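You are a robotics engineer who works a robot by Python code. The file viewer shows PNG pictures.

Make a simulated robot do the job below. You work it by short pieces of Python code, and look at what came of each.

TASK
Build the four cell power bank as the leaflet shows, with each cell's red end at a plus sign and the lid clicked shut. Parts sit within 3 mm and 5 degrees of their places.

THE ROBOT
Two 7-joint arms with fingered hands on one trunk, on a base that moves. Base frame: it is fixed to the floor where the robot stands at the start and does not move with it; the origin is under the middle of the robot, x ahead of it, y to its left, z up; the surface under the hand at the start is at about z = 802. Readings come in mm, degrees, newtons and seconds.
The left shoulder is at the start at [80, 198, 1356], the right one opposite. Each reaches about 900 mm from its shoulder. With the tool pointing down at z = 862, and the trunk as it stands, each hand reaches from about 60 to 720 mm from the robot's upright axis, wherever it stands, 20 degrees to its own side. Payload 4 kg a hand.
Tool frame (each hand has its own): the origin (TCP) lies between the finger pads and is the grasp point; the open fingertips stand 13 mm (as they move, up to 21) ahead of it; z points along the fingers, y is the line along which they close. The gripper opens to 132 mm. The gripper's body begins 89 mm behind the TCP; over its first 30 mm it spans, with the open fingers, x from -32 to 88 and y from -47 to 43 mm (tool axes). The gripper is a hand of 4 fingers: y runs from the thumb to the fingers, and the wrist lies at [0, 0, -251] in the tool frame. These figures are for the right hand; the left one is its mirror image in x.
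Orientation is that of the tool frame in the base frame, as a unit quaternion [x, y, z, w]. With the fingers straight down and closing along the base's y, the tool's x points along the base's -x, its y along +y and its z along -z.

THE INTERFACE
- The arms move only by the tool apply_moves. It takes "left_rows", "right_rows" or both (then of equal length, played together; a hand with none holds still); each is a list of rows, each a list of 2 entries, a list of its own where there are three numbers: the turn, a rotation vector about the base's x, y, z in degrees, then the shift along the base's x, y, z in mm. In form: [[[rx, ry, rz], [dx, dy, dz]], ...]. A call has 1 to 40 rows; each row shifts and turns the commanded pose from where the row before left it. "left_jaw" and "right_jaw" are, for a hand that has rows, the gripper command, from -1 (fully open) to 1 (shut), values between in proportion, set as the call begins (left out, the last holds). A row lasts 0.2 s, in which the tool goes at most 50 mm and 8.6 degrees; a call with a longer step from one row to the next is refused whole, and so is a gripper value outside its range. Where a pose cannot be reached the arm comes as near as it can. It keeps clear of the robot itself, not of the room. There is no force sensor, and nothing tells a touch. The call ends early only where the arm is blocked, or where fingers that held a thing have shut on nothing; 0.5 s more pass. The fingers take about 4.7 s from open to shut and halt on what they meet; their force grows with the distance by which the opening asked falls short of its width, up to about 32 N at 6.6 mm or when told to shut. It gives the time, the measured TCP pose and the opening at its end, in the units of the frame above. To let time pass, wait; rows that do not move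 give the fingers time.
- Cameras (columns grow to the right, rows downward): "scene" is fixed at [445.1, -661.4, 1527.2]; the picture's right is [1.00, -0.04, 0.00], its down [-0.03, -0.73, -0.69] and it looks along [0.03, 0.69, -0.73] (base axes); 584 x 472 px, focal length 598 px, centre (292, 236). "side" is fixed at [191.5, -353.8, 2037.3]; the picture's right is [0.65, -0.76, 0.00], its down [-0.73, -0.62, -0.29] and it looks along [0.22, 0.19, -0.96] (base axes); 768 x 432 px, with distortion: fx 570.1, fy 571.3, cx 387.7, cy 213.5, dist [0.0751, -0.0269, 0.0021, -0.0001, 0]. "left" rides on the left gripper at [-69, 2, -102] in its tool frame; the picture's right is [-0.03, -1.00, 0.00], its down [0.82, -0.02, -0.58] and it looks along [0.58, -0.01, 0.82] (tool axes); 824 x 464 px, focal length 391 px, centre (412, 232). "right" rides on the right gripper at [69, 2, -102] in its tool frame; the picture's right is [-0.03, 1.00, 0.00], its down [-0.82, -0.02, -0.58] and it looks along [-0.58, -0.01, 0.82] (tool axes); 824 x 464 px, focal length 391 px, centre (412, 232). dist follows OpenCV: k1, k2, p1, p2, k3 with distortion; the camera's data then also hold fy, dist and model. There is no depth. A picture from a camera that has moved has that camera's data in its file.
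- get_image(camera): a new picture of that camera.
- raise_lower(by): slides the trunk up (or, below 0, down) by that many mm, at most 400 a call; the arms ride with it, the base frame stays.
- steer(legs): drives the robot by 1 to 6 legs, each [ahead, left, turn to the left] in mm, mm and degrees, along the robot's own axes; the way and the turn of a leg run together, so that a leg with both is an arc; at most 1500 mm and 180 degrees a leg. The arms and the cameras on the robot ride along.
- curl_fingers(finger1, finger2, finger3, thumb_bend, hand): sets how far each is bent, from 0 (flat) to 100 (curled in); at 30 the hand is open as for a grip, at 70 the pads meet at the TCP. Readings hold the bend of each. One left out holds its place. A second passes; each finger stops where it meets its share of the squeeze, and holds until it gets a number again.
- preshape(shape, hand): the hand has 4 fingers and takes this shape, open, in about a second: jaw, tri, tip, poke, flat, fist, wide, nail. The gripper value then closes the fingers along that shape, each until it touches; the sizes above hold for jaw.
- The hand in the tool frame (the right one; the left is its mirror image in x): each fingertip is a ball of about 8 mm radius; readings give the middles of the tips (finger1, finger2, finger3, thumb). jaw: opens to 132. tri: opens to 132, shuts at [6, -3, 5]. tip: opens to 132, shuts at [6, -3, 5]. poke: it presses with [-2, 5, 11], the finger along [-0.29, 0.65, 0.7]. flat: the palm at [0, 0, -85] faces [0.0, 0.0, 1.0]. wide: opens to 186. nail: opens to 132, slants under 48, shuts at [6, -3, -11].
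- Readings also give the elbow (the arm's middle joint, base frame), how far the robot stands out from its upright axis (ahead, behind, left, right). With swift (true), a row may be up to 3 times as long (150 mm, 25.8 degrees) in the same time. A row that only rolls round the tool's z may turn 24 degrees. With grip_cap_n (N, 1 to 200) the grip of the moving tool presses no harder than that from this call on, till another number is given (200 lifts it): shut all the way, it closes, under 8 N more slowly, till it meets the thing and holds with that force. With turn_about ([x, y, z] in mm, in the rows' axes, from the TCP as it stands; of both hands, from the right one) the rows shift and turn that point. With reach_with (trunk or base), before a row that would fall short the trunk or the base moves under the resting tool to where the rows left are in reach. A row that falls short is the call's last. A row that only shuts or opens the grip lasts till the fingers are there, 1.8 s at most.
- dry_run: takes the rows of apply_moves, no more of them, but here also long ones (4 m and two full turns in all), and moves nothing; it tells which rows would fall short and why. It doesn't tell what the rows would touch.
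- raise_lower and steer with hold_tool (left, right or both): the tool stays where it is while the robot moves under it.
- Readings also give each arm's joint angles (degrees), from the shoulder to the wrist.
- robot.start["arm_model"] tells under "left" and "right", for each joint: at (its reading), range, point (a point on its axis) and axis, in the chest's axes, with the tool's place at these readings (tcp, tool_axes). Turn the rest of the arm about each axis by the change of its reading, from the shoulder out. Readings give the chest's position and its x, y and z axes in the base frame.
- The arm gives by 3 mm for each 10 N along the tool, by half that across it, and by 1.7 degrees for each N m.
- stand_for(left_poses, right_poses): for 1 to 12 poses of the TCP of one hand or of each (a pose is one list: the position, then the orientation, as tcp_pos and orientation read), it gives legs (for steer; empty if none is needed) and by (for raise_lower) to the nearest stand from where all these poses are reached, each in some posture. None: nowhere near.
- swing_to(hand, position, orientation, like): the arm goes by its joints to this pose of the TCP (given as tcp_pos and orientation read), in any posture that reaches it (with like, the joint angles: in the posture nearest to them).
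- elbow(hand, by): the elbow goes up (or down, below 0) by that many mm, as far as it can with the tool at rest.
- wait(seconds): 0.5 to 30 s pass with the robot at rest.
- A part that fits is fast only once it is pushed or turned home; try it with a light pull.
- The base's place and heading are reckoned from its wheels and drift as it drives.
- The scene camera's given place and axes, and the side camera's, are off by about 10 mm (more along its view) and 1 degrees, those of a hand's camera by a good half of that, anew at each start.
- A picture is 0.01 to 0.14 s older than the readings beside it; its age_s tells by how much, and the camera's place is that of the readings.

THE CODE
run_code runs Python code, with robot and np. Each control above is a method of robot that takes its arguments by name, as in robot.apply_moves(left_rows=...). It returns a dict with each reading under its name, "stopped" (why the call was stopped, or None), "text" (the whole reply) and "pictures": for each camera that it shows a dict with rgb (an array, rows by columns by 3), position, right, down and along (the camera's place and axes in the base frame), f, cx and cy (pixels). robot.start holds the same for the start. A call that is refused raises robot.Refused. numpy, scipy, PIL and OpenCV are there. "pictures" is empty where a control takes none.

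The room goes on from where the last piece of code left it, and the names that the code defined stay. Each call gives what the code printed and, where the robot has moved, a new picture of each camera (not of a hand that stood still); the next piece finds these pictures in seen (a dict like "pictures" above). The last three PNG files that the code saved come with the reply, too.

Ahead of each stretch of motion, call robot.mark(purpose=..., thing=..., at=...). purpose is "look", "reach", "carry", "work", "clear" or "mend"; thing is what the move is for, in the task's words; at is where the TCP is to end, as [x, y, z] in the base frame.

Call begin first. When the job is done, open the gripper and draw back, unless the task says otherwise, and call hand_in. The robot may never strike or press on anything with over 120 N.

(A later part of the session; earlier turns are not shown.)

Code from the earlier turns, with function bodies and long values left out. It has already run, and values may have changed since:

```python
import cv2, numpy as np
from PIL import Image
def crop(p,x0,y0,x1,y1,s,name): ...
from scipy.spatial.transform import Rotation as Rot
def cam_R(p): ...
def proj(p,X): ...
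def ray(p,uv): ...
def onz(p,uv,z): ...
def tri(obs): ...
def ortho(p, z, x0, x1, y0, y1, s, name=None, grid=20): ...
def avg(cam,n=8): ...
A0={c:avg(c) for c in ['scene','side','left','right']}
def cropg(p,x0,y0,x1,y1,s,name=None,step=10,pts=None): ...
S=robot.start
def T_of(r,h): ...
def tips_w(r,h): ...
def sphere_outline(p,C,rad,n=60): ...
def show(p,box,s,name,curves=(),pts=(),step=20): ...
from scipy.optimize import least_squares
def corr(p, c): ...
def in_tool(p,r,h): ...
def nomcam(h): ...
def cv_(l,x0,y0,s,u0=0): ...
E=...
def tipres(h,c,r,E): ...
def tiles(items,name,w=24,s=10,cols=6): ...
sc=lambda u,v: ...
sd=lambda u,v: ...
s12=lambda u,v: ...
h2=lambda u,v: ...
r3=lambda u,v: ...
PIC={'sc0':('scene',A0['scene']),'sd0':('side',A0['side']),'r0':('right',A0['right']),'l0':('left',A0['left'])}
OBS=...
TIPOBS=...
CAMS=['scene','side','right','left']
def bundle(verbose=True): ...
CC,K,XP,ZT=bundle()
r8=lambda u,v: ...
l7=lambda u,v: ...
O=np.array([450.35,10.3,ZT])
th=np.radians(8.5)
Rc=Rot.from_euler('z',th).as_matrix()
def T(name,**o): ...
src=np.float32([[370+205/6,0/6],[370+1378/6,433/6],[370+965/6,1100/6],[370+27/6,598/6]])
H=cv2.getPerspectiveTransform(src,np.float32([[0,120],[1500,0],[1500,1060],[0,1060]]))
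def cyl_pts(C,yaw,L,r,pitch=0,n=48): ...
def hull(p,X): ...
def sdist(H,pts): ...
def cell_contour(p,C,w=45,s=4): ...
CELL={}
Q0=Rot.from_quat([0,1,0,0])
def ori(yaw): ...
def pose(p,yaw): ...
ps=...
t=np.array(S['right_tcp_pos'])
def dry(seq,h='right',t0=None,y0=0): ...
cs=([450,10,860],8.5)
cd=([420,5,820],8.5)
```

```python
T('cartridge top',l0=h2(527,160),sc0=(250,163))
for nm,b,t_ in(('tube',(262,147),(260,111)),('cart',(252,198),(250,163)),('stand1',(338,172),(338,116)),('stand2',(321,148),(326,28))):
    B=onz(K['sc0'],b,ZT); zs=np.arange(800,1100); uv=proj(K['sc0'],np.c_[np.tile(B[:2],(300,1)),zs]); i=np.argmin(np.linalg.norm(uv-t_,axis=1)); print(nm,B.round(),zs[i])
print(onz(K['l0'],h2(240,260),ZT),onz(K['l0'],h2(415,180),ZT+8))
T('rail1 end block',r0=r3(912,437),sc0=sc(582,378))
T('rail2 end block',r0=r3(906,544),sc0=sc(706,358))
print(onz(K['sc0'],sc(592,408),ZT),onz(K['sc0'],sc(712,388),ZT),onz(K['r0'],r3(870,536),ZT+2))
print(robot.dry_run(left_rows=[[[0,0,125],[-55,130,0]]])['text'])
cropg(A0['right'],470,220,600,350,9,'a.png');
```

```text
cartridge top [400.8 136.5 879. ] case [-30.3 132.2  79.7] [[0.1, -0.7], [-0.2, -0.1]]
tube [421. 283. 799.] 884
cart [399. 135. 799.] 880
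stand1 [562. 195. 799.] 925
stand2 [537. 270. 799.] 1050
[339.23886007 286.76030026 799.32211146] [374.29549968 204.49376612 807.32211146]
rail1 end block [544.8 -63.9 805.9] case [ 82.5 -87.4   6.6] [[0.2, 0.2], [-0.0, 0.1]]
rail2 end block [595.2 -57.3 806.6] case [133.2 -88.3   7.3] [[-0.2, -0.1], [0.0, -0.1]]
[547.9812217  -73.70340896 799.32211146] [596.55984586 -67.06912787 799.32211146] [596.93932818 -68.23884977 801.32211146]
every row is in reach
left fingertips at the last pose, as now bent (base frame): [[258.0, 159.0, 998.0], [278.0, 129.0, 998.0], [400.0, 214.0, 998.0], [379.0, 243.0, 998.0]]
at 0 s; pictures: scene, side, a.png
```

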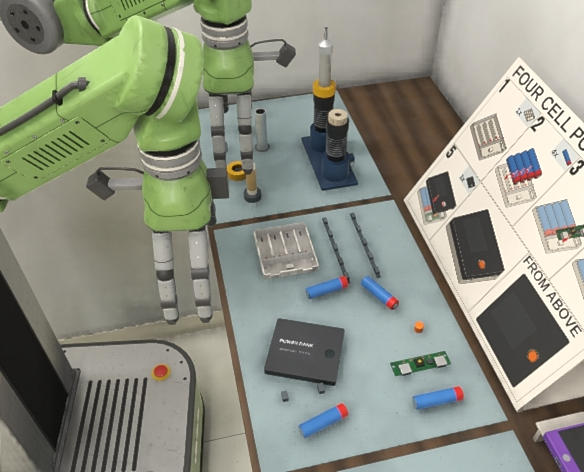

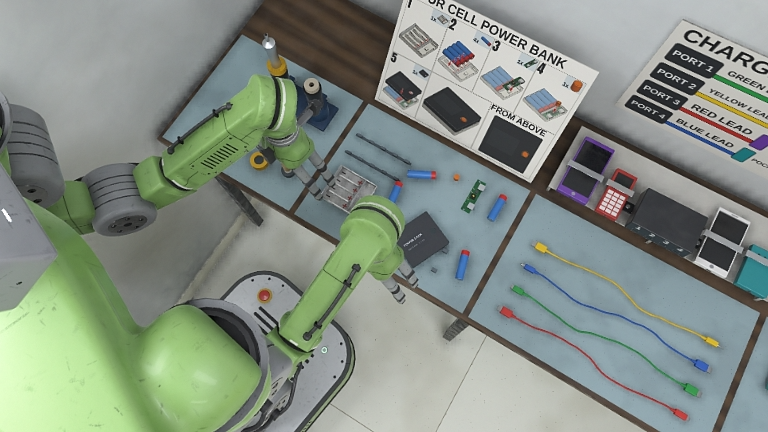

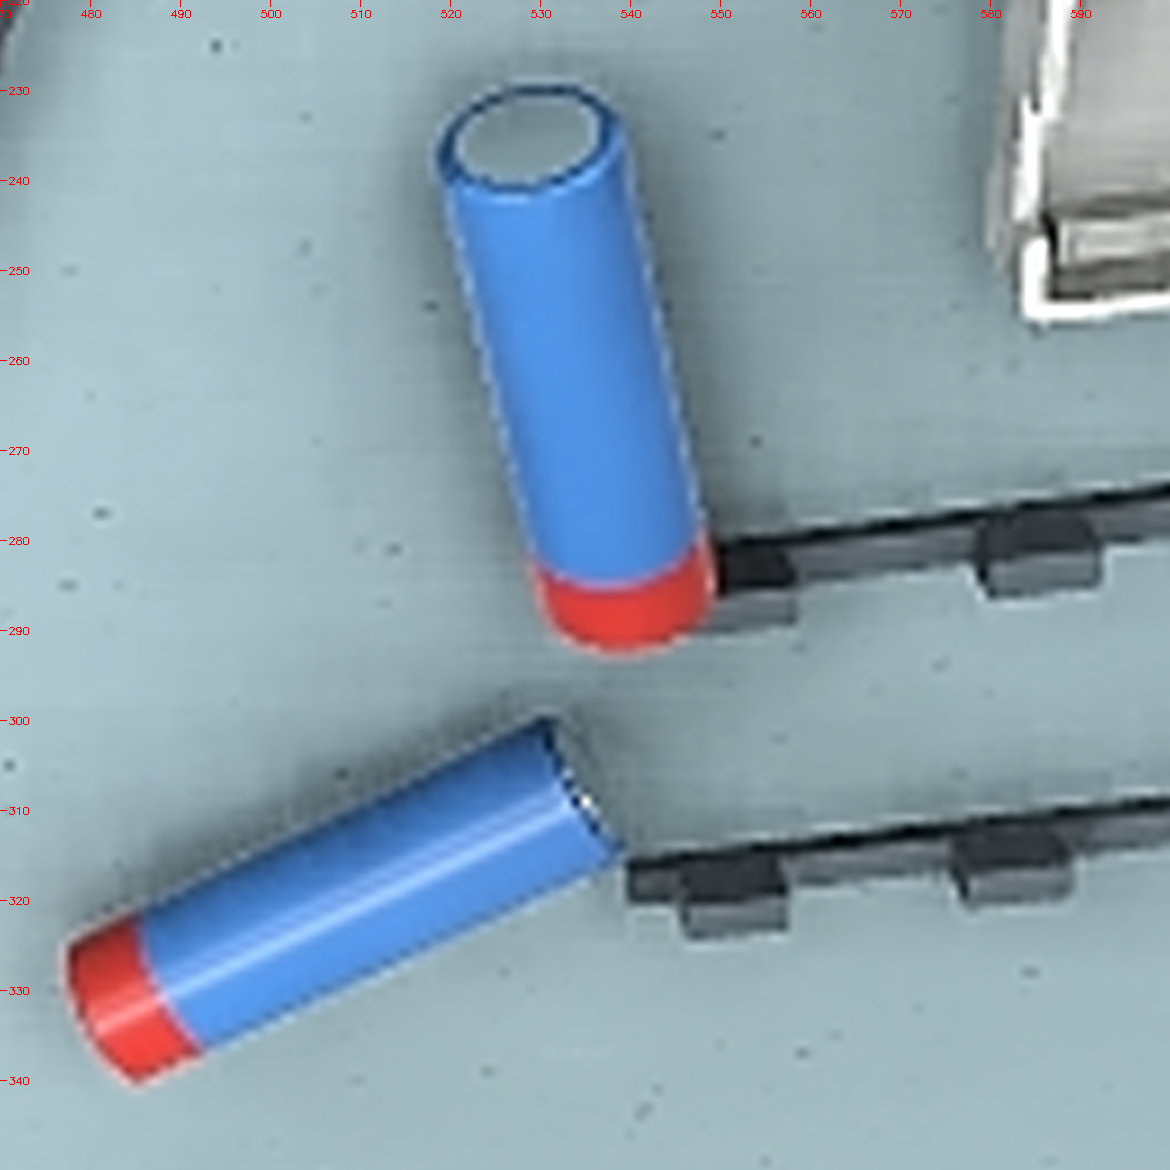

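```python
print(robot.dry_run(left_rows=[[[0,0,137],[290-385.4,150-56,-25]]],right_rows=[[[0,0,36.6],[591-337,-106+194,-30]]])['text'])
robot.mark(purpose='reach',thing='cell',at=[591,-106,820])
r=robot.preshape(shape='tip',hand='right'); print(r['text'])
```

```text
every row is in reach
left fingertips at the last pose, as now bent (base frame): [[225.0, 108.0, 973.0], [251.0, 84.0, 973.0], [352.0, 192.0, 973.0], [325.0, 217.0, 973.0]]
right fingertips at the last pose, as now bent (base frame): [[531.0, -57.0, 968.0], [560.0, -36.0, 968.0], [648.0, -154.0, 968.0], [619.0, -176.0, 968.0]]
t: 0.9
left_tcp_pos: [385.3, 55.8, 1002.6]
left_orientation: [0.0, 1.0, 0.0, -0.001]
left_width: 131.9
left_shape: jaw
left_bend: [30.0, 30.0, 30.0, 30.0]
left_fingertips: [[-17.8, 73.9, 5.8], [17.6, 73.4, 4.1], [17.8, -73.8, 5.2], [-17.6, -73.5, 4.7]]
left_joint angles: [-25.0, -38.1, 88.2, 67.7, 106.4, 163.2, -138.6]
left_elbow: [123.0, 175.8, 1143.6]
right_tcp_pos: [336.8, -194.1, 1001.4]
right_orientation: [0.001, 1.0, 0.0, 0.0]
right_width: 131.9
right_shape: tip
right_bend: [30.0, 30.0, 30.0, 30.0]
right_fingertips: [[18.1, 73.6, 5.8], [-18.1, 73.5, 5.2], [-17.7, -73.1, 5.2], [18.1, -73.5, 4.8]]
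right_joint angles: [-0.8, -59.7, 89.4, 88.3, 105.9, 163.8, 16.6]
right_elbow: [50.0, -197.9, 1140.9]
trunk travel left (down, up): [-765.0, 75.0]
robot x, y, heading: [2.3, -1.6, 0.3]
stands out: [479.0, 275.0, 316.0, 277.0]
chest position: [1.0, -0.1, 1356.1]
chest axes: [[1.0, 0.0, -0.0009], [0.0, 1.0, 0.0003], [0.0009, -0.0003, 1.0]]
at 1 s; pictures: scene, side
```

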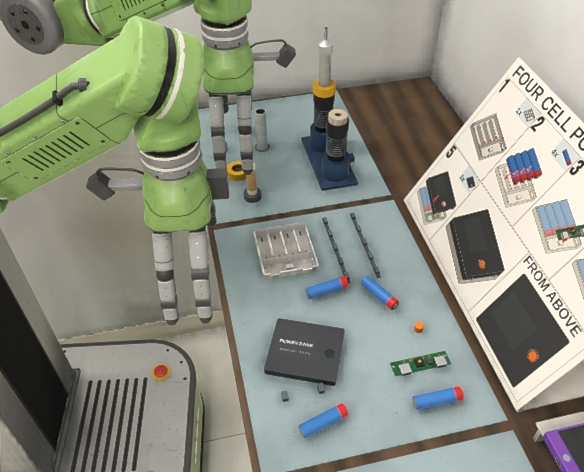

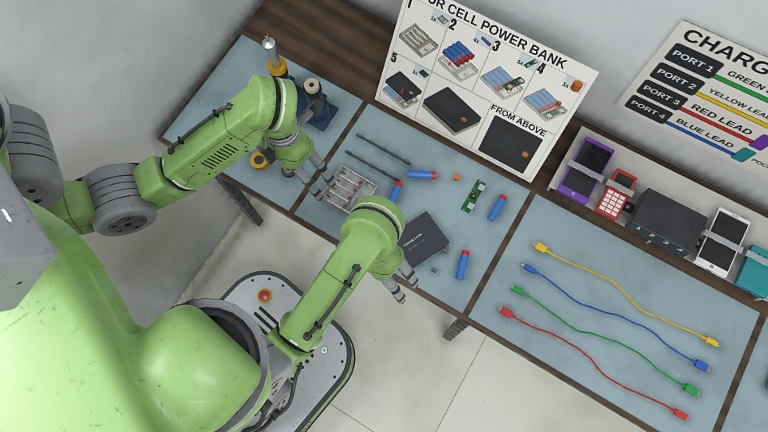

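```python
CMD={'right':[np.array([336.8,-194.0,1001.6]),Q0],'left':[np.array([385.3,55.9,1002.8]),Q0]}
LAST=r
def jw(w): return float(np.clip(1-2*w/132,-1,1))
def seg(p0,q0,p1,q1,n,ease=True):
    s=np.linspace(0,1,n+1)
    if ease and n>3: s=.6*s+.4*(3*s**2-2*s**3)
    rv=np.degrees((q1*q0.inv()).as_rotvec())
    return [[list(map(float,rv*d)),list(map(float,(p1-p0)*d))] for d in np.diff(s)]
def nrows(p0,q0,p1,q1,v=40,w=8.3):
    return max(1,int(np.ceil(1.2*max(np.linalg.norm(p1-p0)/v,np.degrees((q1*q0.inv()).magnitude())/w))))
def rep(r,h='right'):
    global LAST; LAST=r
    q=Rot.from_quat(r[h+'_orientation'])
    print('t',r['t'],'stopped',r['stopped'],'| tcp',r[h+'_tcp_pos'],'err',(np.array(r[h+'_tcp_pos'])-CMD[h][0]).round(1),np.degrees((q*CMD[h][1].inv()).as_rotvec()).round(2),'w',r[h+'_width'],'bend',r[h+'_bend'],'\n  tips',r[h+'_fingertips'],'\n  joints',r[h+'_joint angles'],'chest',r['chest position'],r['robot x, y, heading'])
def tcp_for(Pp,q,off=(18,0,5.2)): return np.array(Pp,float)-q.apply(off)
qR=ori(36.6); pR=tcp_for([591.4,-105.7,960],qR); qL=ori(137); pL=np.array([290,150,978.])
n=20
rr=seg(*CMD['right'],pR,qR,n); lr=seg(*CMD['left'],pL,qL,n)
print(robot.dry_run(left_rows=lr,right_rows=rr)['text'])
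robot.mark(purpose='reach',thing='cell',at=list(map(float,tcp_for([591.4,-105.7,814],qR))))
r=robot.apply_moves(left_rows=lr,right_rows=rr,right_jaw=jw(80))
CMD['right']=[pR,qR];CMD['left']=[pL,qL]
rep(r);rep(r,'left')
A1={c:avg(c) for c in CAMS}; R1=r
```

```text
every row is in reach
left fingertips at the last pose, as now bent (base frame): [[225.0, 109.0, 973.0], [251.0, 84.0, 973.0], [352.0, 192.0, 973.0], [326.0, 217.0, 973.0]]
right fingertips at the last pose, as now bent (base frame): [[546.0, -46.0, 962.0], [575.0, -24.0, 962.0], [663.0, -143.0, 962.0], [634.0, -165.0, 962.0]]
t 5.9 stopped None | tcp [605.4, -95.2, 966.2] err [-0.5 -0.2  1. ] [-0.22 -0.07  0.02] w 78.7 bend [46.0, 46.0, 46.0, 47.0] 
  tips [[17.5, 48.1, 5.4], [-17.5, 48.1, 5.8], [-18.2, -48.4, 4.9], [17.5, -47.7, 5.3]] 
  joints [-11.1, 20.5, 49.8, 34.6, 131.3, 132.2, 16.0] chest [1.5, -0.1, 1354.7] [2.3, -1.6, 0.3]
t 5.9 stopped None | tcp [288.8, 150.6, 977.3] err [-1.2  0.6 -0.7] [-0.19 -0.17  0.08] w 131.9 bend [30.0, 30.0, 30.0, 30.0] 
  tips [[-17.8, 73.9, 5.8], [17.6, 73.4, 4.1], [17.8, -73.8, 5.2], [-17.6, -73.5, 4.7]] 
  joints [-12.7, -60.0, 72.8, 105.7, 104.9, 165.0, -15.4] chest [1.5, -0.1, 1354.7] [2.3, -1.6, 0.3]
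at 6 s; pictures: scene, right, left, side
```

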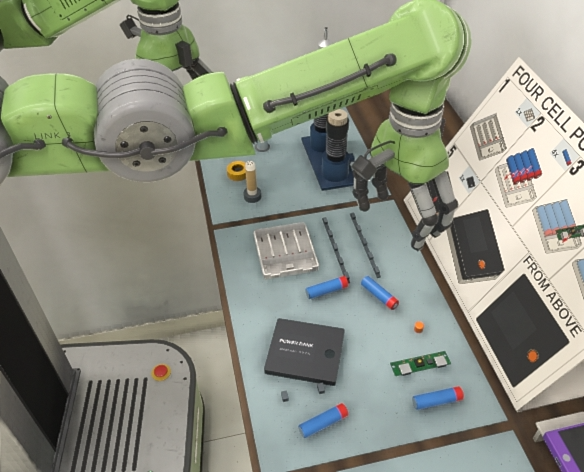

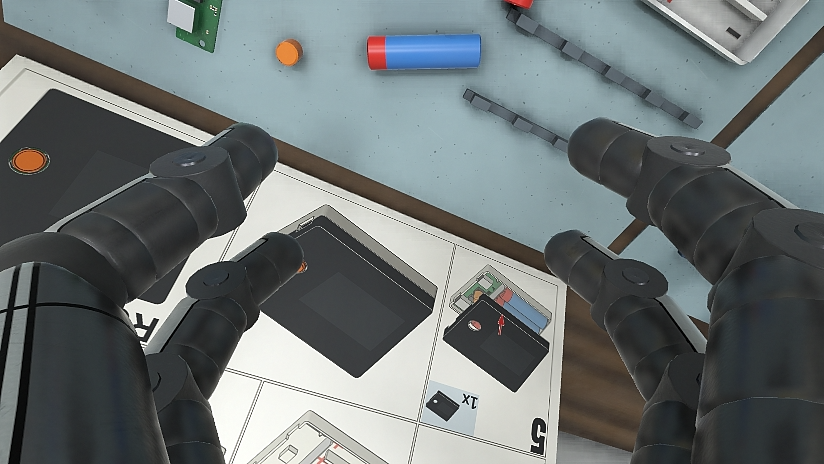

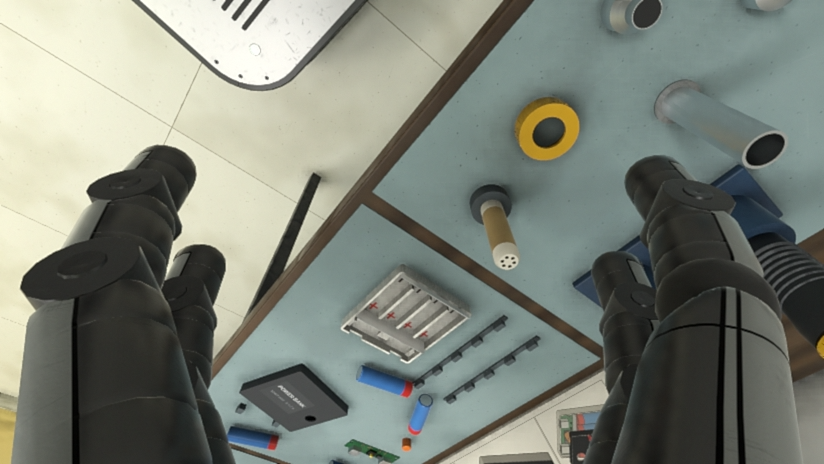

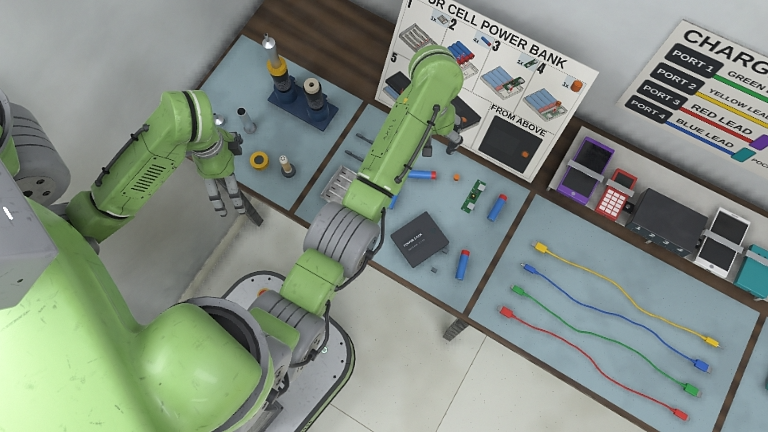

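```python
r=robot.raise_lower(by=-100)
for h in CMD: CMD[h][0]=CMD[h][0]+[0,0,-100]
rep(r);rep(r,'left')
A2={c:avg(c) for c in CAMS}; R2=r
cropg(A1['right'],280,190,570,430,5,'a.png',20)
cropg(A2['right'],0,0,824,464,2,'b.png',50)
cropg(A2['left'],230,220,620,464,4,'c.png',20);
```

```text
t 7.7 stopped None | tcp [605.3, -95.8, 866.9] err [-0.6 -0.8  1.7] [-0.22 -0.07  0.02] w 78.7 bend [46.0, 46.0, 46.0, 47.0] 
  tips [[17.5, 48.1, 5.4], [-17.5, 48.1, 5.8], [-18.2, -48.4, 4.9], [17.5, -47.7, 5.3]] 
  joints [-11.1, 20.4, 49.1, 35.1, 131.4, 132.0, 16.1] chest [2.2, 1.2, 1259.1] [2.3, -1.6, 0.3]
t 7.7 stopped None | tcp [288.5, 150.2, 877.6] err [-1.5  0.2 -0.4] [-0.19 -0.17  0.08] w 131.9 bend [30.0, 30.0, 30.0, 30.0] 
  tips [[-17.8, 73.9, 5.8], [17.6, 73.4, 4.1], [17.8, -73.8, 5.2], [-17.6, -73.5, 4.7]] 
  joints [-12.7, -59.5, 71.7, 106.2, 105.4, 164.5, -14.9] chest [2.2, 1.2, 1259.1] [2.3, -1.6, 0.3]
at 8 s; pictures: scene, right, left, side, a.png, b.png, c.png
```

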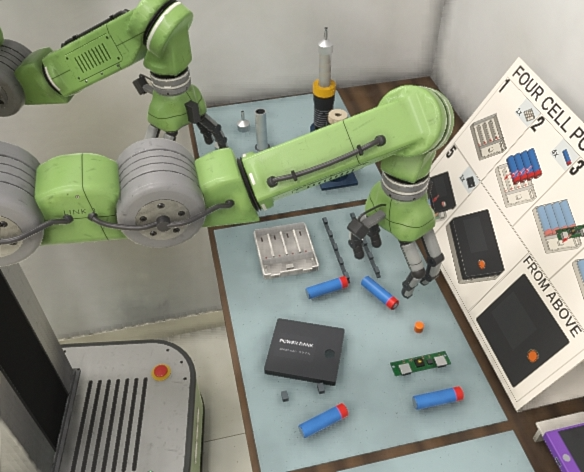

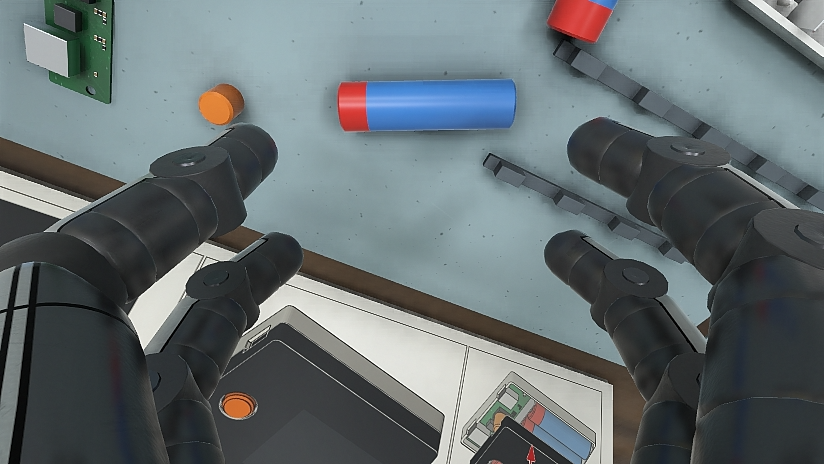

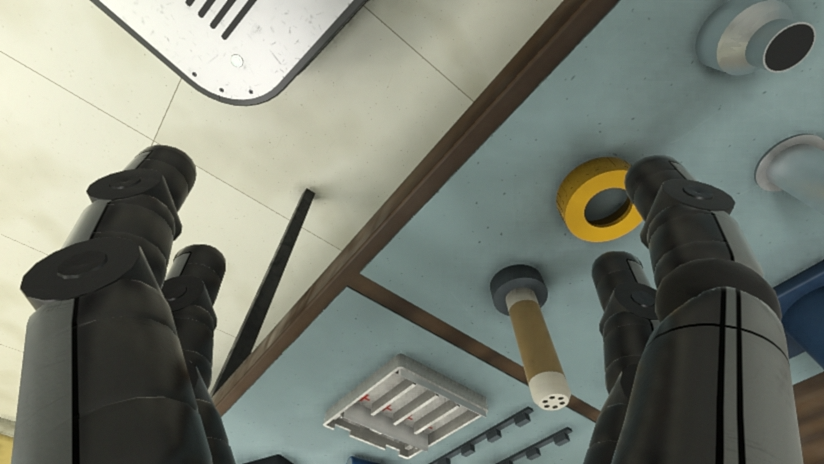

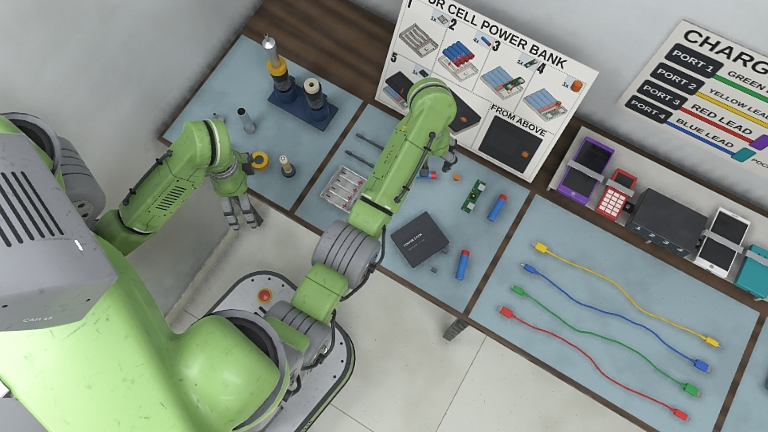

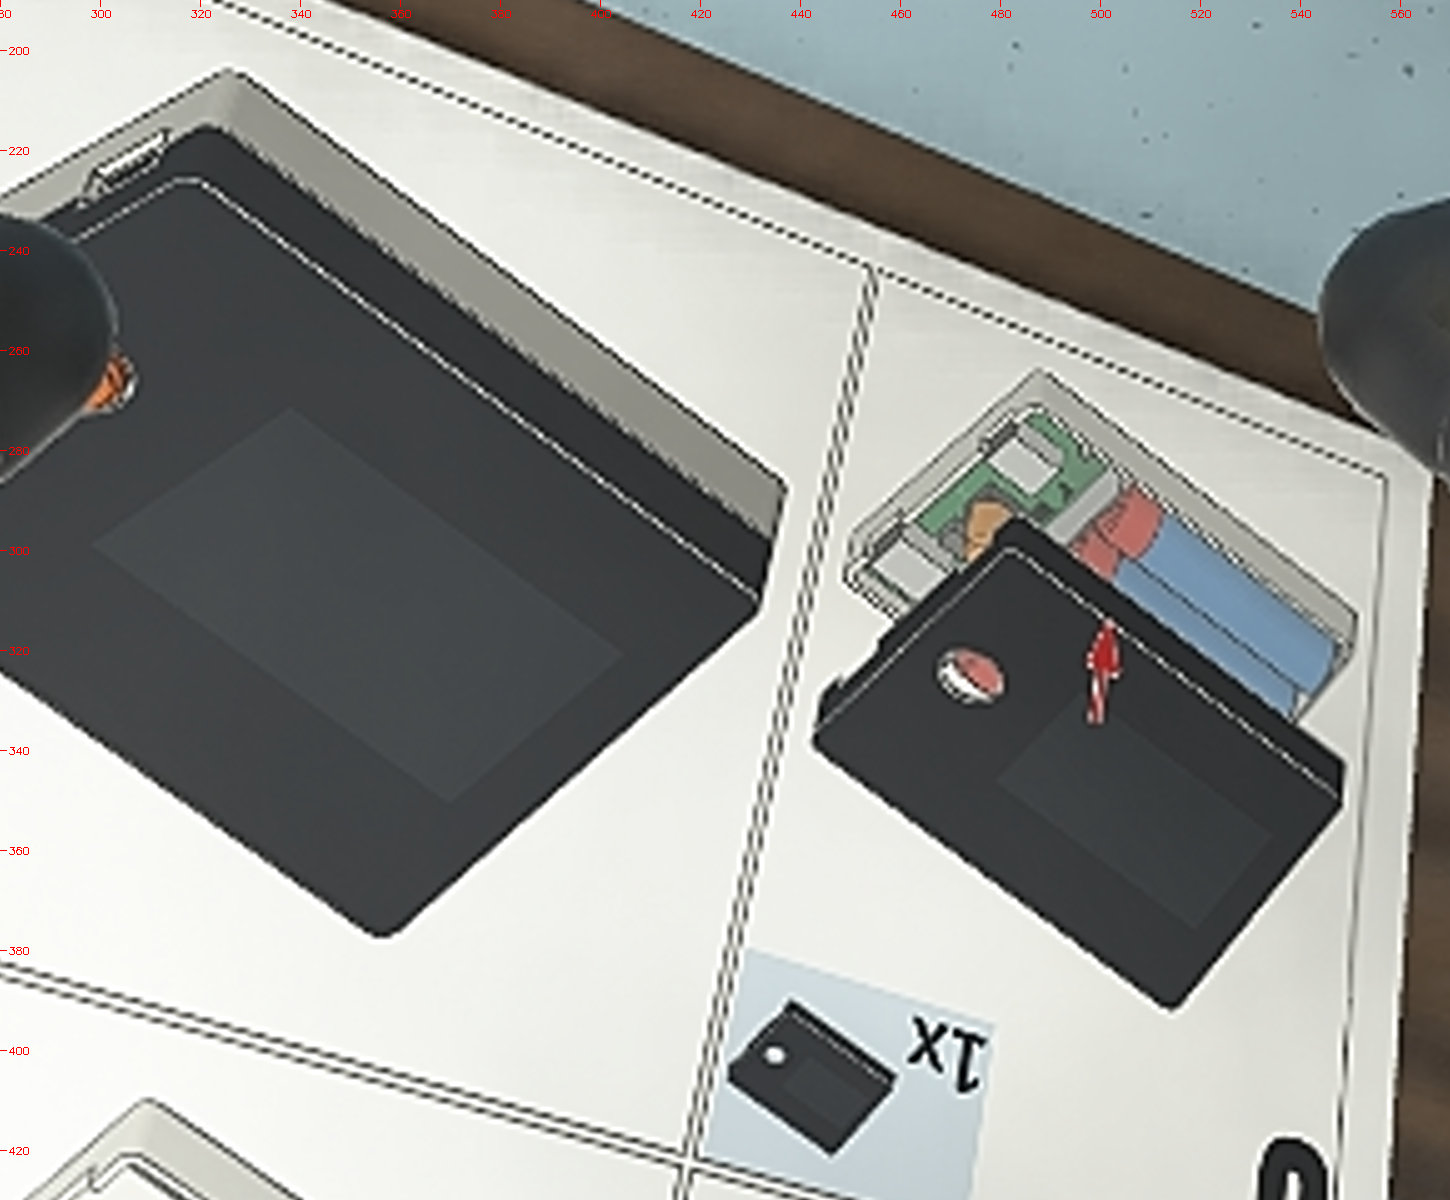

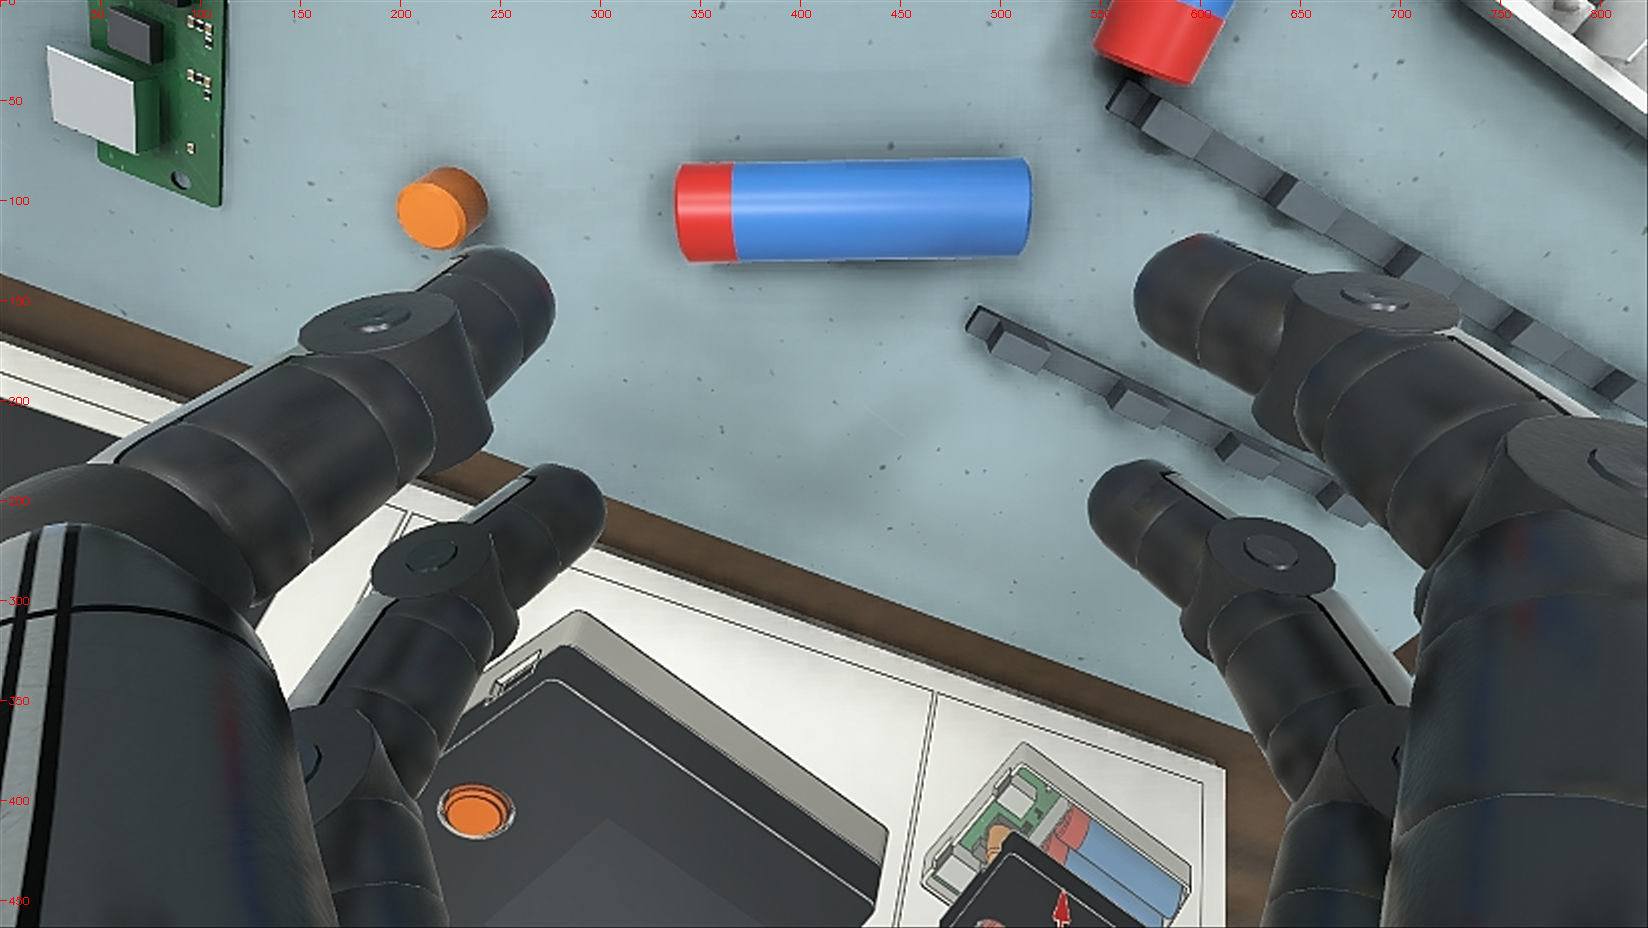

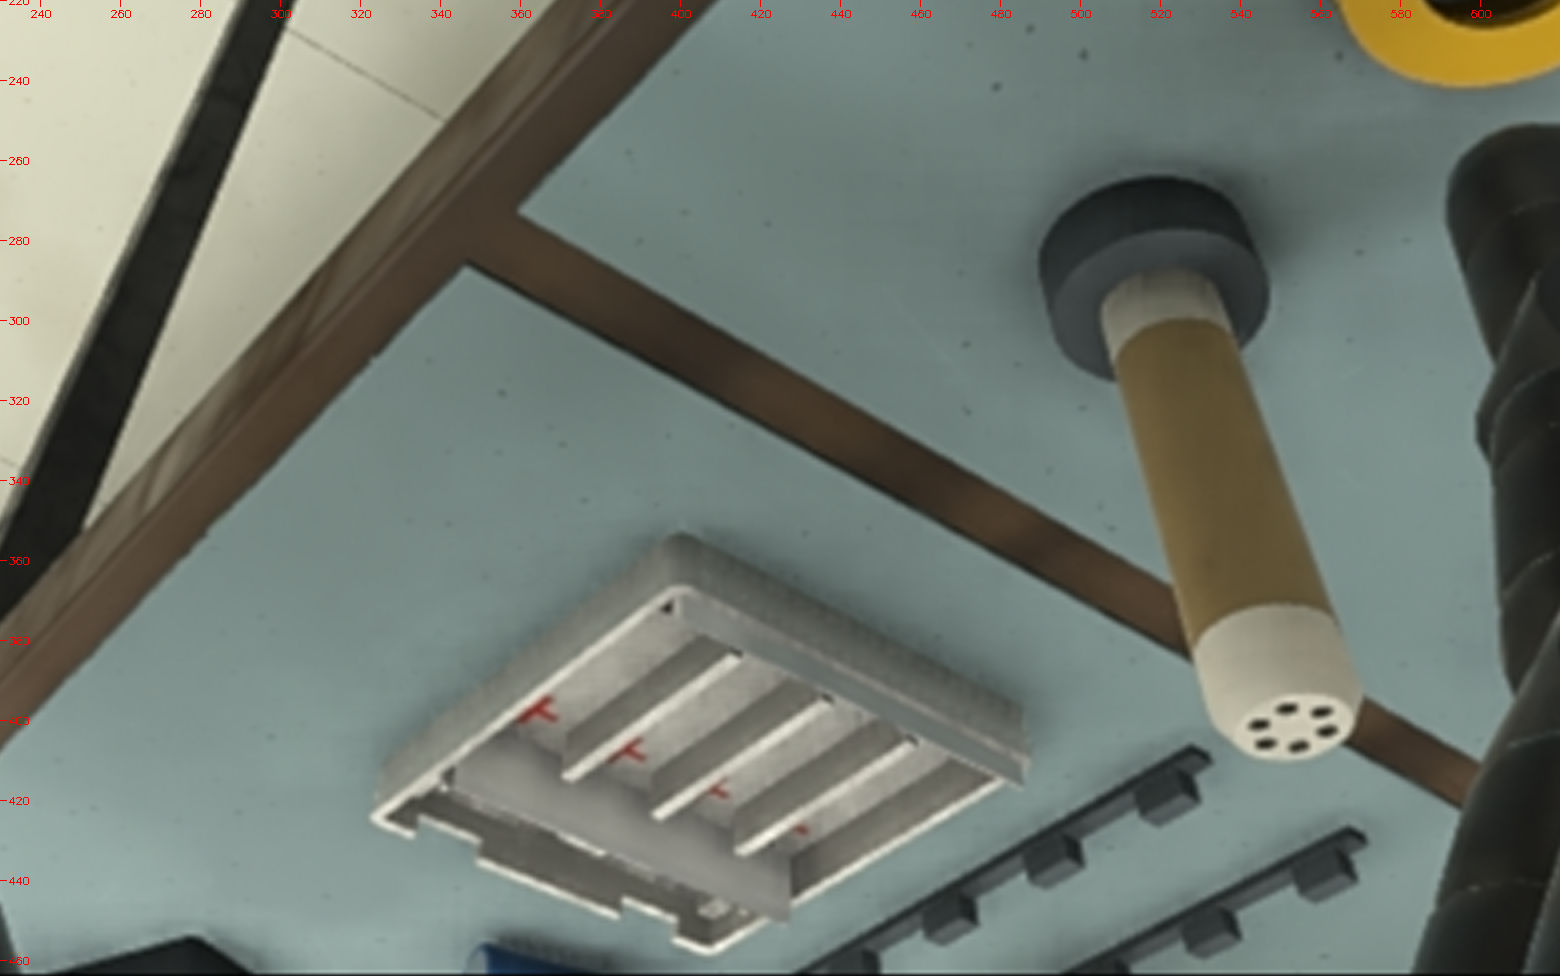

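```python
from scipy.ndimage import gaussian_filter, maximum_filter, minimum_filter
from scipy.spatial import cKDTree
def specks(p,thr=.018,z=None):
    z=ZT if z is None else z
    im=p['rgb'].astype(float); g=np.log(im.mean(2)+5)
    d=gaussian_filter(g,3)-gaussian_filter(g,1.0)
    b=np.stack([gaussian_filter(im[...,i],1.5) for i in range(3)],-1)+1
    m=(b[...,1]/b[...,0]>1.06)&(b[...,1]/b[...,0]<1.35)&(b[...,2]/b[...,1]>.92)&(b[...,2]/b[...,1]<1.13)&(b[...,1]>85)
    m=minimum_filter(m,15)
    vs,us=np.nonzero((d==maximum_filter(d,7))&(d>thr)&m); o=[]
    for v,u in zip(vs,us):
        if not(2<v<461 and 2<u<821): continue
        du=(d[v,u-1]-d[v,u+1])/2/(d[v,u-1]-2*d[v,u]+d[v,u+1]); dv=(d[v-1,u]-d[v+1,u])/2/(d[v-1,u]-2*d[v,u]+d[v+1,u])
        o.append((u+du,v+dv))
    o=np.array(o); return o,np.array([onz(p,q,z)[:2] for q in o])
PIC.update({'r1':('right',A1['right']),'r2':('right',A2['right']),'l1':('left',A1['left']),'l2':('left',A2['left'])})
for k,(c,p) in PIC.items():
    if k not in K: K[k]=corr(p,CC[c])
def match(a,b,R=5,tol=.9):
    D=b[None]-a[:,None]; i,j=np.nonzero(np.linalg.norm(D,axis=2)<R); d=D[i,j]
    if len(d)<3: return [],None
    cnt=(np.linalg.norm(d[None]-d[:,None],axis=2)<tol).sum(1); d0=d[cnt.argmax()]
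    ok=np.linalg.norm(d-d0,axis=1)<tol; d0=d[ok].mean(0); ok=np.linalg.norm(d-d0,axis=1)<tol*1.2
    return list(zip(i[ok],j[ok])),d0
SP={k:specks(K[k]) for k in K if k[0] in 'rl'}
print({k:len(v[0]) for k,v in SP.items()})
import itertools
for a,b in itertools.combinations(SP,2):
    m,d=match(SP[a][1],SP[b][1]); print(a,b,len(m),None if d is None else d.round(1))
```

```text
{'r0': 113, 'l0': 89, 'r1': 151, 'r2': 146, 'l1': 77, 'l2': 69}
r0 l0 30 [-0.   0.6]
r0 r1 6 [1.2 1.2]
r0 r2 4 [-0.5  1.9]
r0 l1 4 [-0.3  0.1]
r0 l2 5 [-0.1  0.6]
l0 r1 0 None
l0 r2 0 None
l0 l1 28 [-0.2  0.1]
l0 l2 20 [0.  0.6]
r1 r2 66 [-1.7  1.1]
r1 l1 0 None
r1 l2 0 None
r2 l1 0 None
r2 l2 0 None
l1 l2 32 [0.5 0.1]
at 8 s; pictures: none, as the robot has not moved
```

```python
def rays(p,uv):
    uv=np.asarray(uv,float); d=np.c_[(uv[:,0]-p['cx'])/p['f'],(uv[:,1]-p['cy'])/p['f'],np.ones(len(uv))]@cam_R(p)
    return d/np.linalg.norm(d,axis=1)[:,None]
def onzs(p,uv,z):
    d=rays(p,uv); return p['position']+d*((z-p['position'][2])/d[:,2])[:,None]
PAIRS={}
def repair(minn=10):
    global SP
    SP={k:specks(K[k]) for k in K if k[0] in 'rl' and k in PIC}
    for a,b in itertools.combinations(SP,2):
        m,d=match(SP[a][1],SP[b][1])
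        if len(m)>=minn:
            i,j=np.array(m).T; PAIRS[a,b]=(SP[a][0][i],SP[b][0][j])
repair()
l4=lambda u,v:(230+u/4,220+v/4)
OBS['M1']['l2']=l4(466,265);OBS['MN1']['l2']=l4(516,211)
OBS['bt']['r2']=h2(431,214);OBS['bt']['r1']=(287,52.5)
OBS['m4']['r1']=(733.5,32.5)
OBS['M2']['r1']=(604.5,246.5) if False else None; OBS['M2'].pop('r1')
OBS['cart']={'l0':h2(526,160),'l2':l4(1293,727),'l1':(508,262)}
for n in('bh1','bh2'): OBS.pop(n)
def bundle(verbose=False):
    names=list(OBS); hp=[k for k,(c,p) in PIC.items() if c in('right','left')]
    X0=[tri([(corr(PIC[k][1],CC[PIC[k][0]]),uv) for k,uv in OBS[n].items()])[0] for n in names]
    x0=np.r_[np.concatenate([CC[c] for c in CAMS]),ZT,8.4,np.zeros(6*len(hp)),np.ravel(X0)]
    def unpack(x):
        cc={c:x[6*i:6*i+6] for i,c in enumerate(CAMS)}
        e={k:x[26+6*i:32+6*i] for i,k in enumerate(hp)}
        cams={k:corr(p,cc[c]+e.get(k,0)) for k,(c,p) in PIC.items()}
        return cc,e,cams,x[26+6*len(hp):].reshape(-1,3)
    def f(x):
        cc,e,cams,X=unpack(x);o=[]
        for c in CAMS: o+= [cc[c][:3]/(1 if c in('scene','side') else .6),cc[c][3:]/(np.array([10,10,20]) if c in('scene','side') else np.array([6,6,10]))]
        for k in hp: o+=[e[k][:3]/.06,e[k][3:]/.4]
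        for h in E: o.append(tipres(h,cc[h],x[25],E[h])/.4)
        for n,Xi in zip(names,X):
            for k,uv in OBS[n].items(): o.append((proj(cams[k],Xi)-uv)/.4)
            if n[0]=='M': o.append([(Xi[2]-x[24])/.1])
        for k,Xi,uv in TIPOBS: o.append((proj(cams[k],Xi)-uv)/1.5)
        for (a,b),(ua,ub) in PAIRS.items(): o.append((onzs(cams[a],ua,x[24])-onzs(cams[b],ub,x[24]))[:,:2].ravel()/.3)
        o.append([(x[24]-802)/5])
        return np.concatenate(o)
    s=least_squares(f,x0,loss='soft_l1',f_scale=2,max_nfev=30)
    cc,e,cams,X=unpack(s.x); sg=np.sqrt(np.diag(np.linalg.inv(s.jac.T@s.jac)))
    for i,c in enumerate(CAMS): print(c,cc[c].round(2),sg[6*i:6*i+6].round(2))
    print('table',s.x[24].round(2),sg[24].round(2),'r',s.x[25].round(2),'rms',np.sqrt(np.mean(s.fun**2)).round(2)); print({k:v.round(2).tolist() for k,v in e.items()})
    if verbose:
        for n,Xi in zip(names,X): print(n,Xi.round(1),{k:(proj(cams[k],Xi)-uv).round(1).tolist() for k,uv in OBS[n].items()})
    return cc,cams,dict(zip(names,X)),s.x[24]
CC,K,XP,ZT=bundle(True)
def fitcell(cams,x0,free=(0,1,2,3,4,5),cts=None):
    x0=np.array(x0,float); free=list(free)
    ct=cts or [cell_contour(p,x0[:3]) for p in cams]
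    def full(y): x=x0.copy(); x[free]=y; return x
    def f(y):
        x=full(y); return np.concatenate([sdist(hull(p,cyl_pts(x[:3],x[3],x[4],x[5],x[6] if len(x)>6 else 0)),c) for p,c in zip(cams,ct)])
    s=least_squares(f,x0[free],loss='cauchy',f_scale=.7,jac=lambda x:np.array([(f(x+d)-f(x-d))/.1 for d in np.eye(len(free))*.05]).T)
    print(full(s.x).round(2),np.median(np.abs(s.fun)).round(2)); return full(s.x)
x=fitcell([K['r1'],K['r2']],CELL['B'])
x=fitcell([K['r0'],K['r1'],K['r2']],CELL['B'])
x=fitcell([K['r2']],[*x[:2],ZT+9.2,x[3],65,9.2],free=(0,1,3,4,5))
show(K['r2'],(200,50,660,300),3,'a.png',[hull(K['r2'],cyl_pts(x[:3],*x[3:]))]+[sphere_outline(corr(nomcam('right'),CC['right']),np.array([a,b,5.3]),8.3) for a in(18,-18) for b in (48,-48)]);
```

```text
scene [ 0.65 -0.12  1.4  -5.35  4.62 -9.9 ] [0.17 0.18 0.12 3.01 2.75 2.04]
side [-0.31  0.09  0.08 -8.95 -0.47 -9.54] [0.27 0.25 0.1  5.81 6.07 2.47]
right [ 0.17 -0.67 -0.76 -1.74  1.5  11.03] [0.1  0.09 0.06 0.29 0.38 0.43]
left [ 0.17  0.19  0.18  0.   -4.15 -0.29] [0.08 0.06 0.06 0.22 0.39 0.4 ]
table 798.95 0.63 r 8.62 rms 0.51
{'r0': [-0.01, 0.02, -0.0, 0.45, 0.02, 0.27], 'l0': [0.03, -0.0, 0.03, -0.21, 0.1, -0.57], 'r1': [0.05, 0.01, -0.01, 0.39, -0.71, 0.42], 'r2': [-0.03, -0.04, -0.01, -1.44, 0.16, -0.18], 'l1': [-0.04, -0.04, 0.04, 0.18, -0.09, 0.29], 'l2': [-0.0, 0.02, -0.11, -0.56, 0.1, -0.71]}
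M1 [332.6  58.3 798.9] {'sc0': [0.2, 0.1], 'sd0': [-0.0, 0.1], 'r0': [0.1, 0.1], 'l0': [-0.3, 0.1], 'l2': [-0.2, 0.3]}
M2 [653.  111.8 798.9] {'sc0': [-0.1, 0.1], 'sd0': [0.1, -0.2]}
M3 [ 727.2 -319.   799. ] {'sc0': [0.1, 0.0], 'sd0': [-0.0, -0.0], 'r0': [0.0, -0.2]}
M4 [ 406.  -373.2  798.9] {'sd0': [-0.3, 0.0], 'r0': [-0.1, 0.1]}
MN3 [ 729.6 -332.8  799. ] {'sc0': [-0.0, 0.2], 'sd0': [0.1, -0.1], 'r0': [0.2, -0.1]}
MN1 [330.2  72.  798.9] {'sd0': [-0.1, 0.1], 'r0': [0.3, -0.0], 'l0': [0.0, -0.0], 'l2': [-0.0, 0.5]}
MN2 [650.7 125.9 798.9] {'sc0': [-0.0, -0.3], 'sd0': [0.2, 0.2]}
P1 [421.6 -17.4 800.7] {'r0': [-0.0, 0.0], 'sd0': [0.2, -0.0], 'l0': [-0.1, 0.1]}
P2 [443.5 -13.7 799.8] {'r0': [0.0, -0.0], 'sd0': [0.1, -0.0]}
P3 [465.5 -10.1 799.6] {'r0': [0.0, -0.0], 'sd0': [0.0, 0.0]}
P4 [487.1  -7.2 800.3] {'r0': [0.0, -0.0], 'sd0': [0.1, 0.0]}
m1 [414.7  28.1 801.4] {'sc0': [0.2, 0.0], 'l0': [-0.0, 0.0], 'sd0': [-0.0, 0.0]}
m4 [479.6  37.9 801.7] {'sc0': [-0.1, -0.2], 'r0': [0.4, 0.2], 'sd0': [-0.2, 0.3], 'r1': [-0.3, -0.2]}
sw [ 629.4 -227.3  806.7] {'sc0': [0.0, -0.2], 'sd0': [0.1, -0.2], 'r0': [-0.1, -0.2]}
bt [ 640.1 -169.7  809.6] {'sc0': [-0.3, 0.0], 'sd0': [0.0, -0.3], 'r0': [-0.2, 0.4], 'r2': [0.3, -0.2], 'r1': [-0.4, 0.2]}
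hole [ 505.  -209.6  810.7] {'sc0': [0.0, 0.2], 'r0': [0.1, 0.2], 'sd0': [-0.2, 0.3]}
cart [400.6 137.9 877. ] {'l0': [-0.2, -0.1], 'l2': [-0.1, 0.1], 'l1': [-0.2, -0.2]}
[ 592.38 -103.84  808.64  -53.24   64.9     8.83] 0.12
[ 592.47 -103.78  808.2   -53.24   65.07    8.85] 0.14
[ 592.5  -103.75  808.15  -53.24   65.06    8.86] 0.13
at 8 s; pictures: a.png
```

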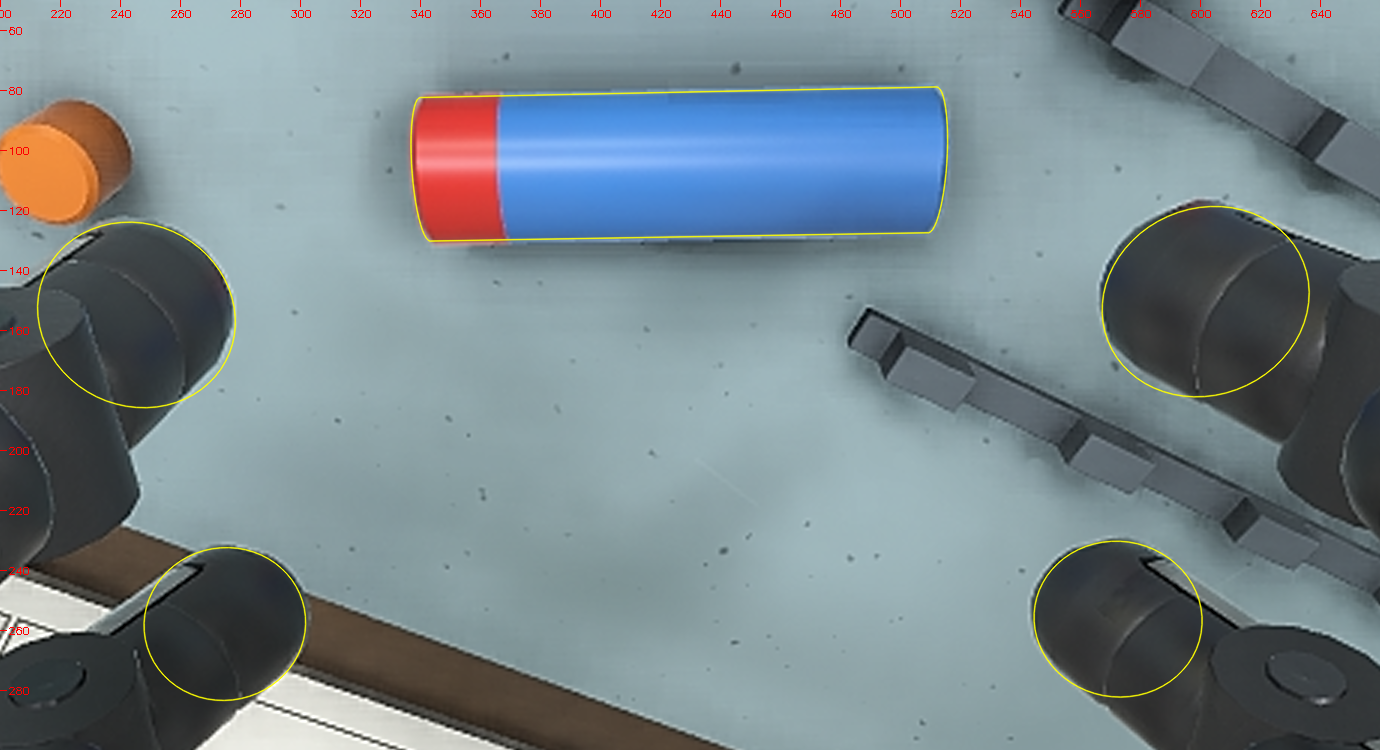

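```python
def toolcam(h='right'): return corr(nomcam(h),CC[h])
def tool_from_cam(p,h='right'):
    q=toolcam(h); R=cam_R(p).T@cam_R(q); return p['position']-R@q['position'],Rot.from_matrix(R)
for k,c in(('r0',([336.8,-194,1001.6],Q0)),('r1',(CMD['right'][0]+[0,0,100],qR)),('r2',CMD['right'])):
    t,q=tool_from_cam(K[k]); print(k,(t-c[0]).round(2),np.degrees((q*c[1].inv()).as_rotvec()).round(2))
def orit(yaw,tilt): return Rot.from_euler('z',yaw,degrees=True)*Rot.from_euler('y',-tilt,degrees=True)*Q0
PIN=np.array([18,0,5.2])
print(orit(0,10).apply([[18,0,5],[-18,0,5],[0,0,-251]]))
def plan(wps,h='right'):
    p0,q0=CMD[h]; rows=[]
    for w in wps:
        p1,q1=np.array(w[0],float),w[1]; n=w[2] if len(w)>2 else nrows(p0,q0,p1,q1)
        rows+=seg(p0,q0,p1,q1,n); p0,q0=p1,q1
    return rows,[p0,q0]
def go(wps,w=None,cap=None,h='right',dry=False):
    rows,end=plan(wps,h)
    d=robot.dry_run(**{h+'_rows':rows})['text']
    if dry or 'every row' not in d: print(len(rows),d); return
    kw={h+'_rows':rows}
    if w is not None: kw[h+'_jaw']=jw(w)
    if cap is not None: kw['grip_cap_n']=cap
    r=robot.apply_moves(**kw); CMD[h]=end; rep(r,h); return r
def mark(pu,th,at): robot.mark(purpose=pu,thing=th,at=[round(float(a),1) for a in at])
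q=orit(36.8,10); pg=tcp_for([592.5,-103.8,ZT+9+6],q)
t,_=tool_from_cam(K['r2']); BIAS=t-CMD['right'][0]; print(BIAS)
mark('reach','cell',pg)
r=go([(pg-BIAS,q,6)])
```

```text
r0 [-0.31 -0.6   1.33] [ 0.03  0.05 -0.  ]
r1 [-0.36 -0.22  0.79] [-0.18 -0.16 -0.02]
r2 [-0.6  -1.23  1.13] [-0.22 -0.04 -0.08]
[[-16.85829867   0.          -8.04970596]
 [ 18.59478044   0.          -1.79837157]
 [-43.58569259   0.         247.18674601]]
[-0.59759697 -1.22800635  1.12590636]
t 9.2 stopped None | tcp [604.8, -93.7, 821.6] err [-1.8 -1.2  0.5] [-0.11  0.18 -0.18] w 78.7 bend [46.0, 46.0, 46.0, 47.0] 
  tips [[17.5, 48.1, 5.4], [-17.5, 48.1, 5.8], [-18.2, -48.4, 4.9], [17.5, -47.7, 5.3]] 
  joints [-9.1, 10.7, 45.0, 49.0, 144.7, 117.9, 23.5] chest [2.2, 1.1, 1258.7] [2.3, -1.6, 0.3]
at 9 s; pictures: scene, right, side
```

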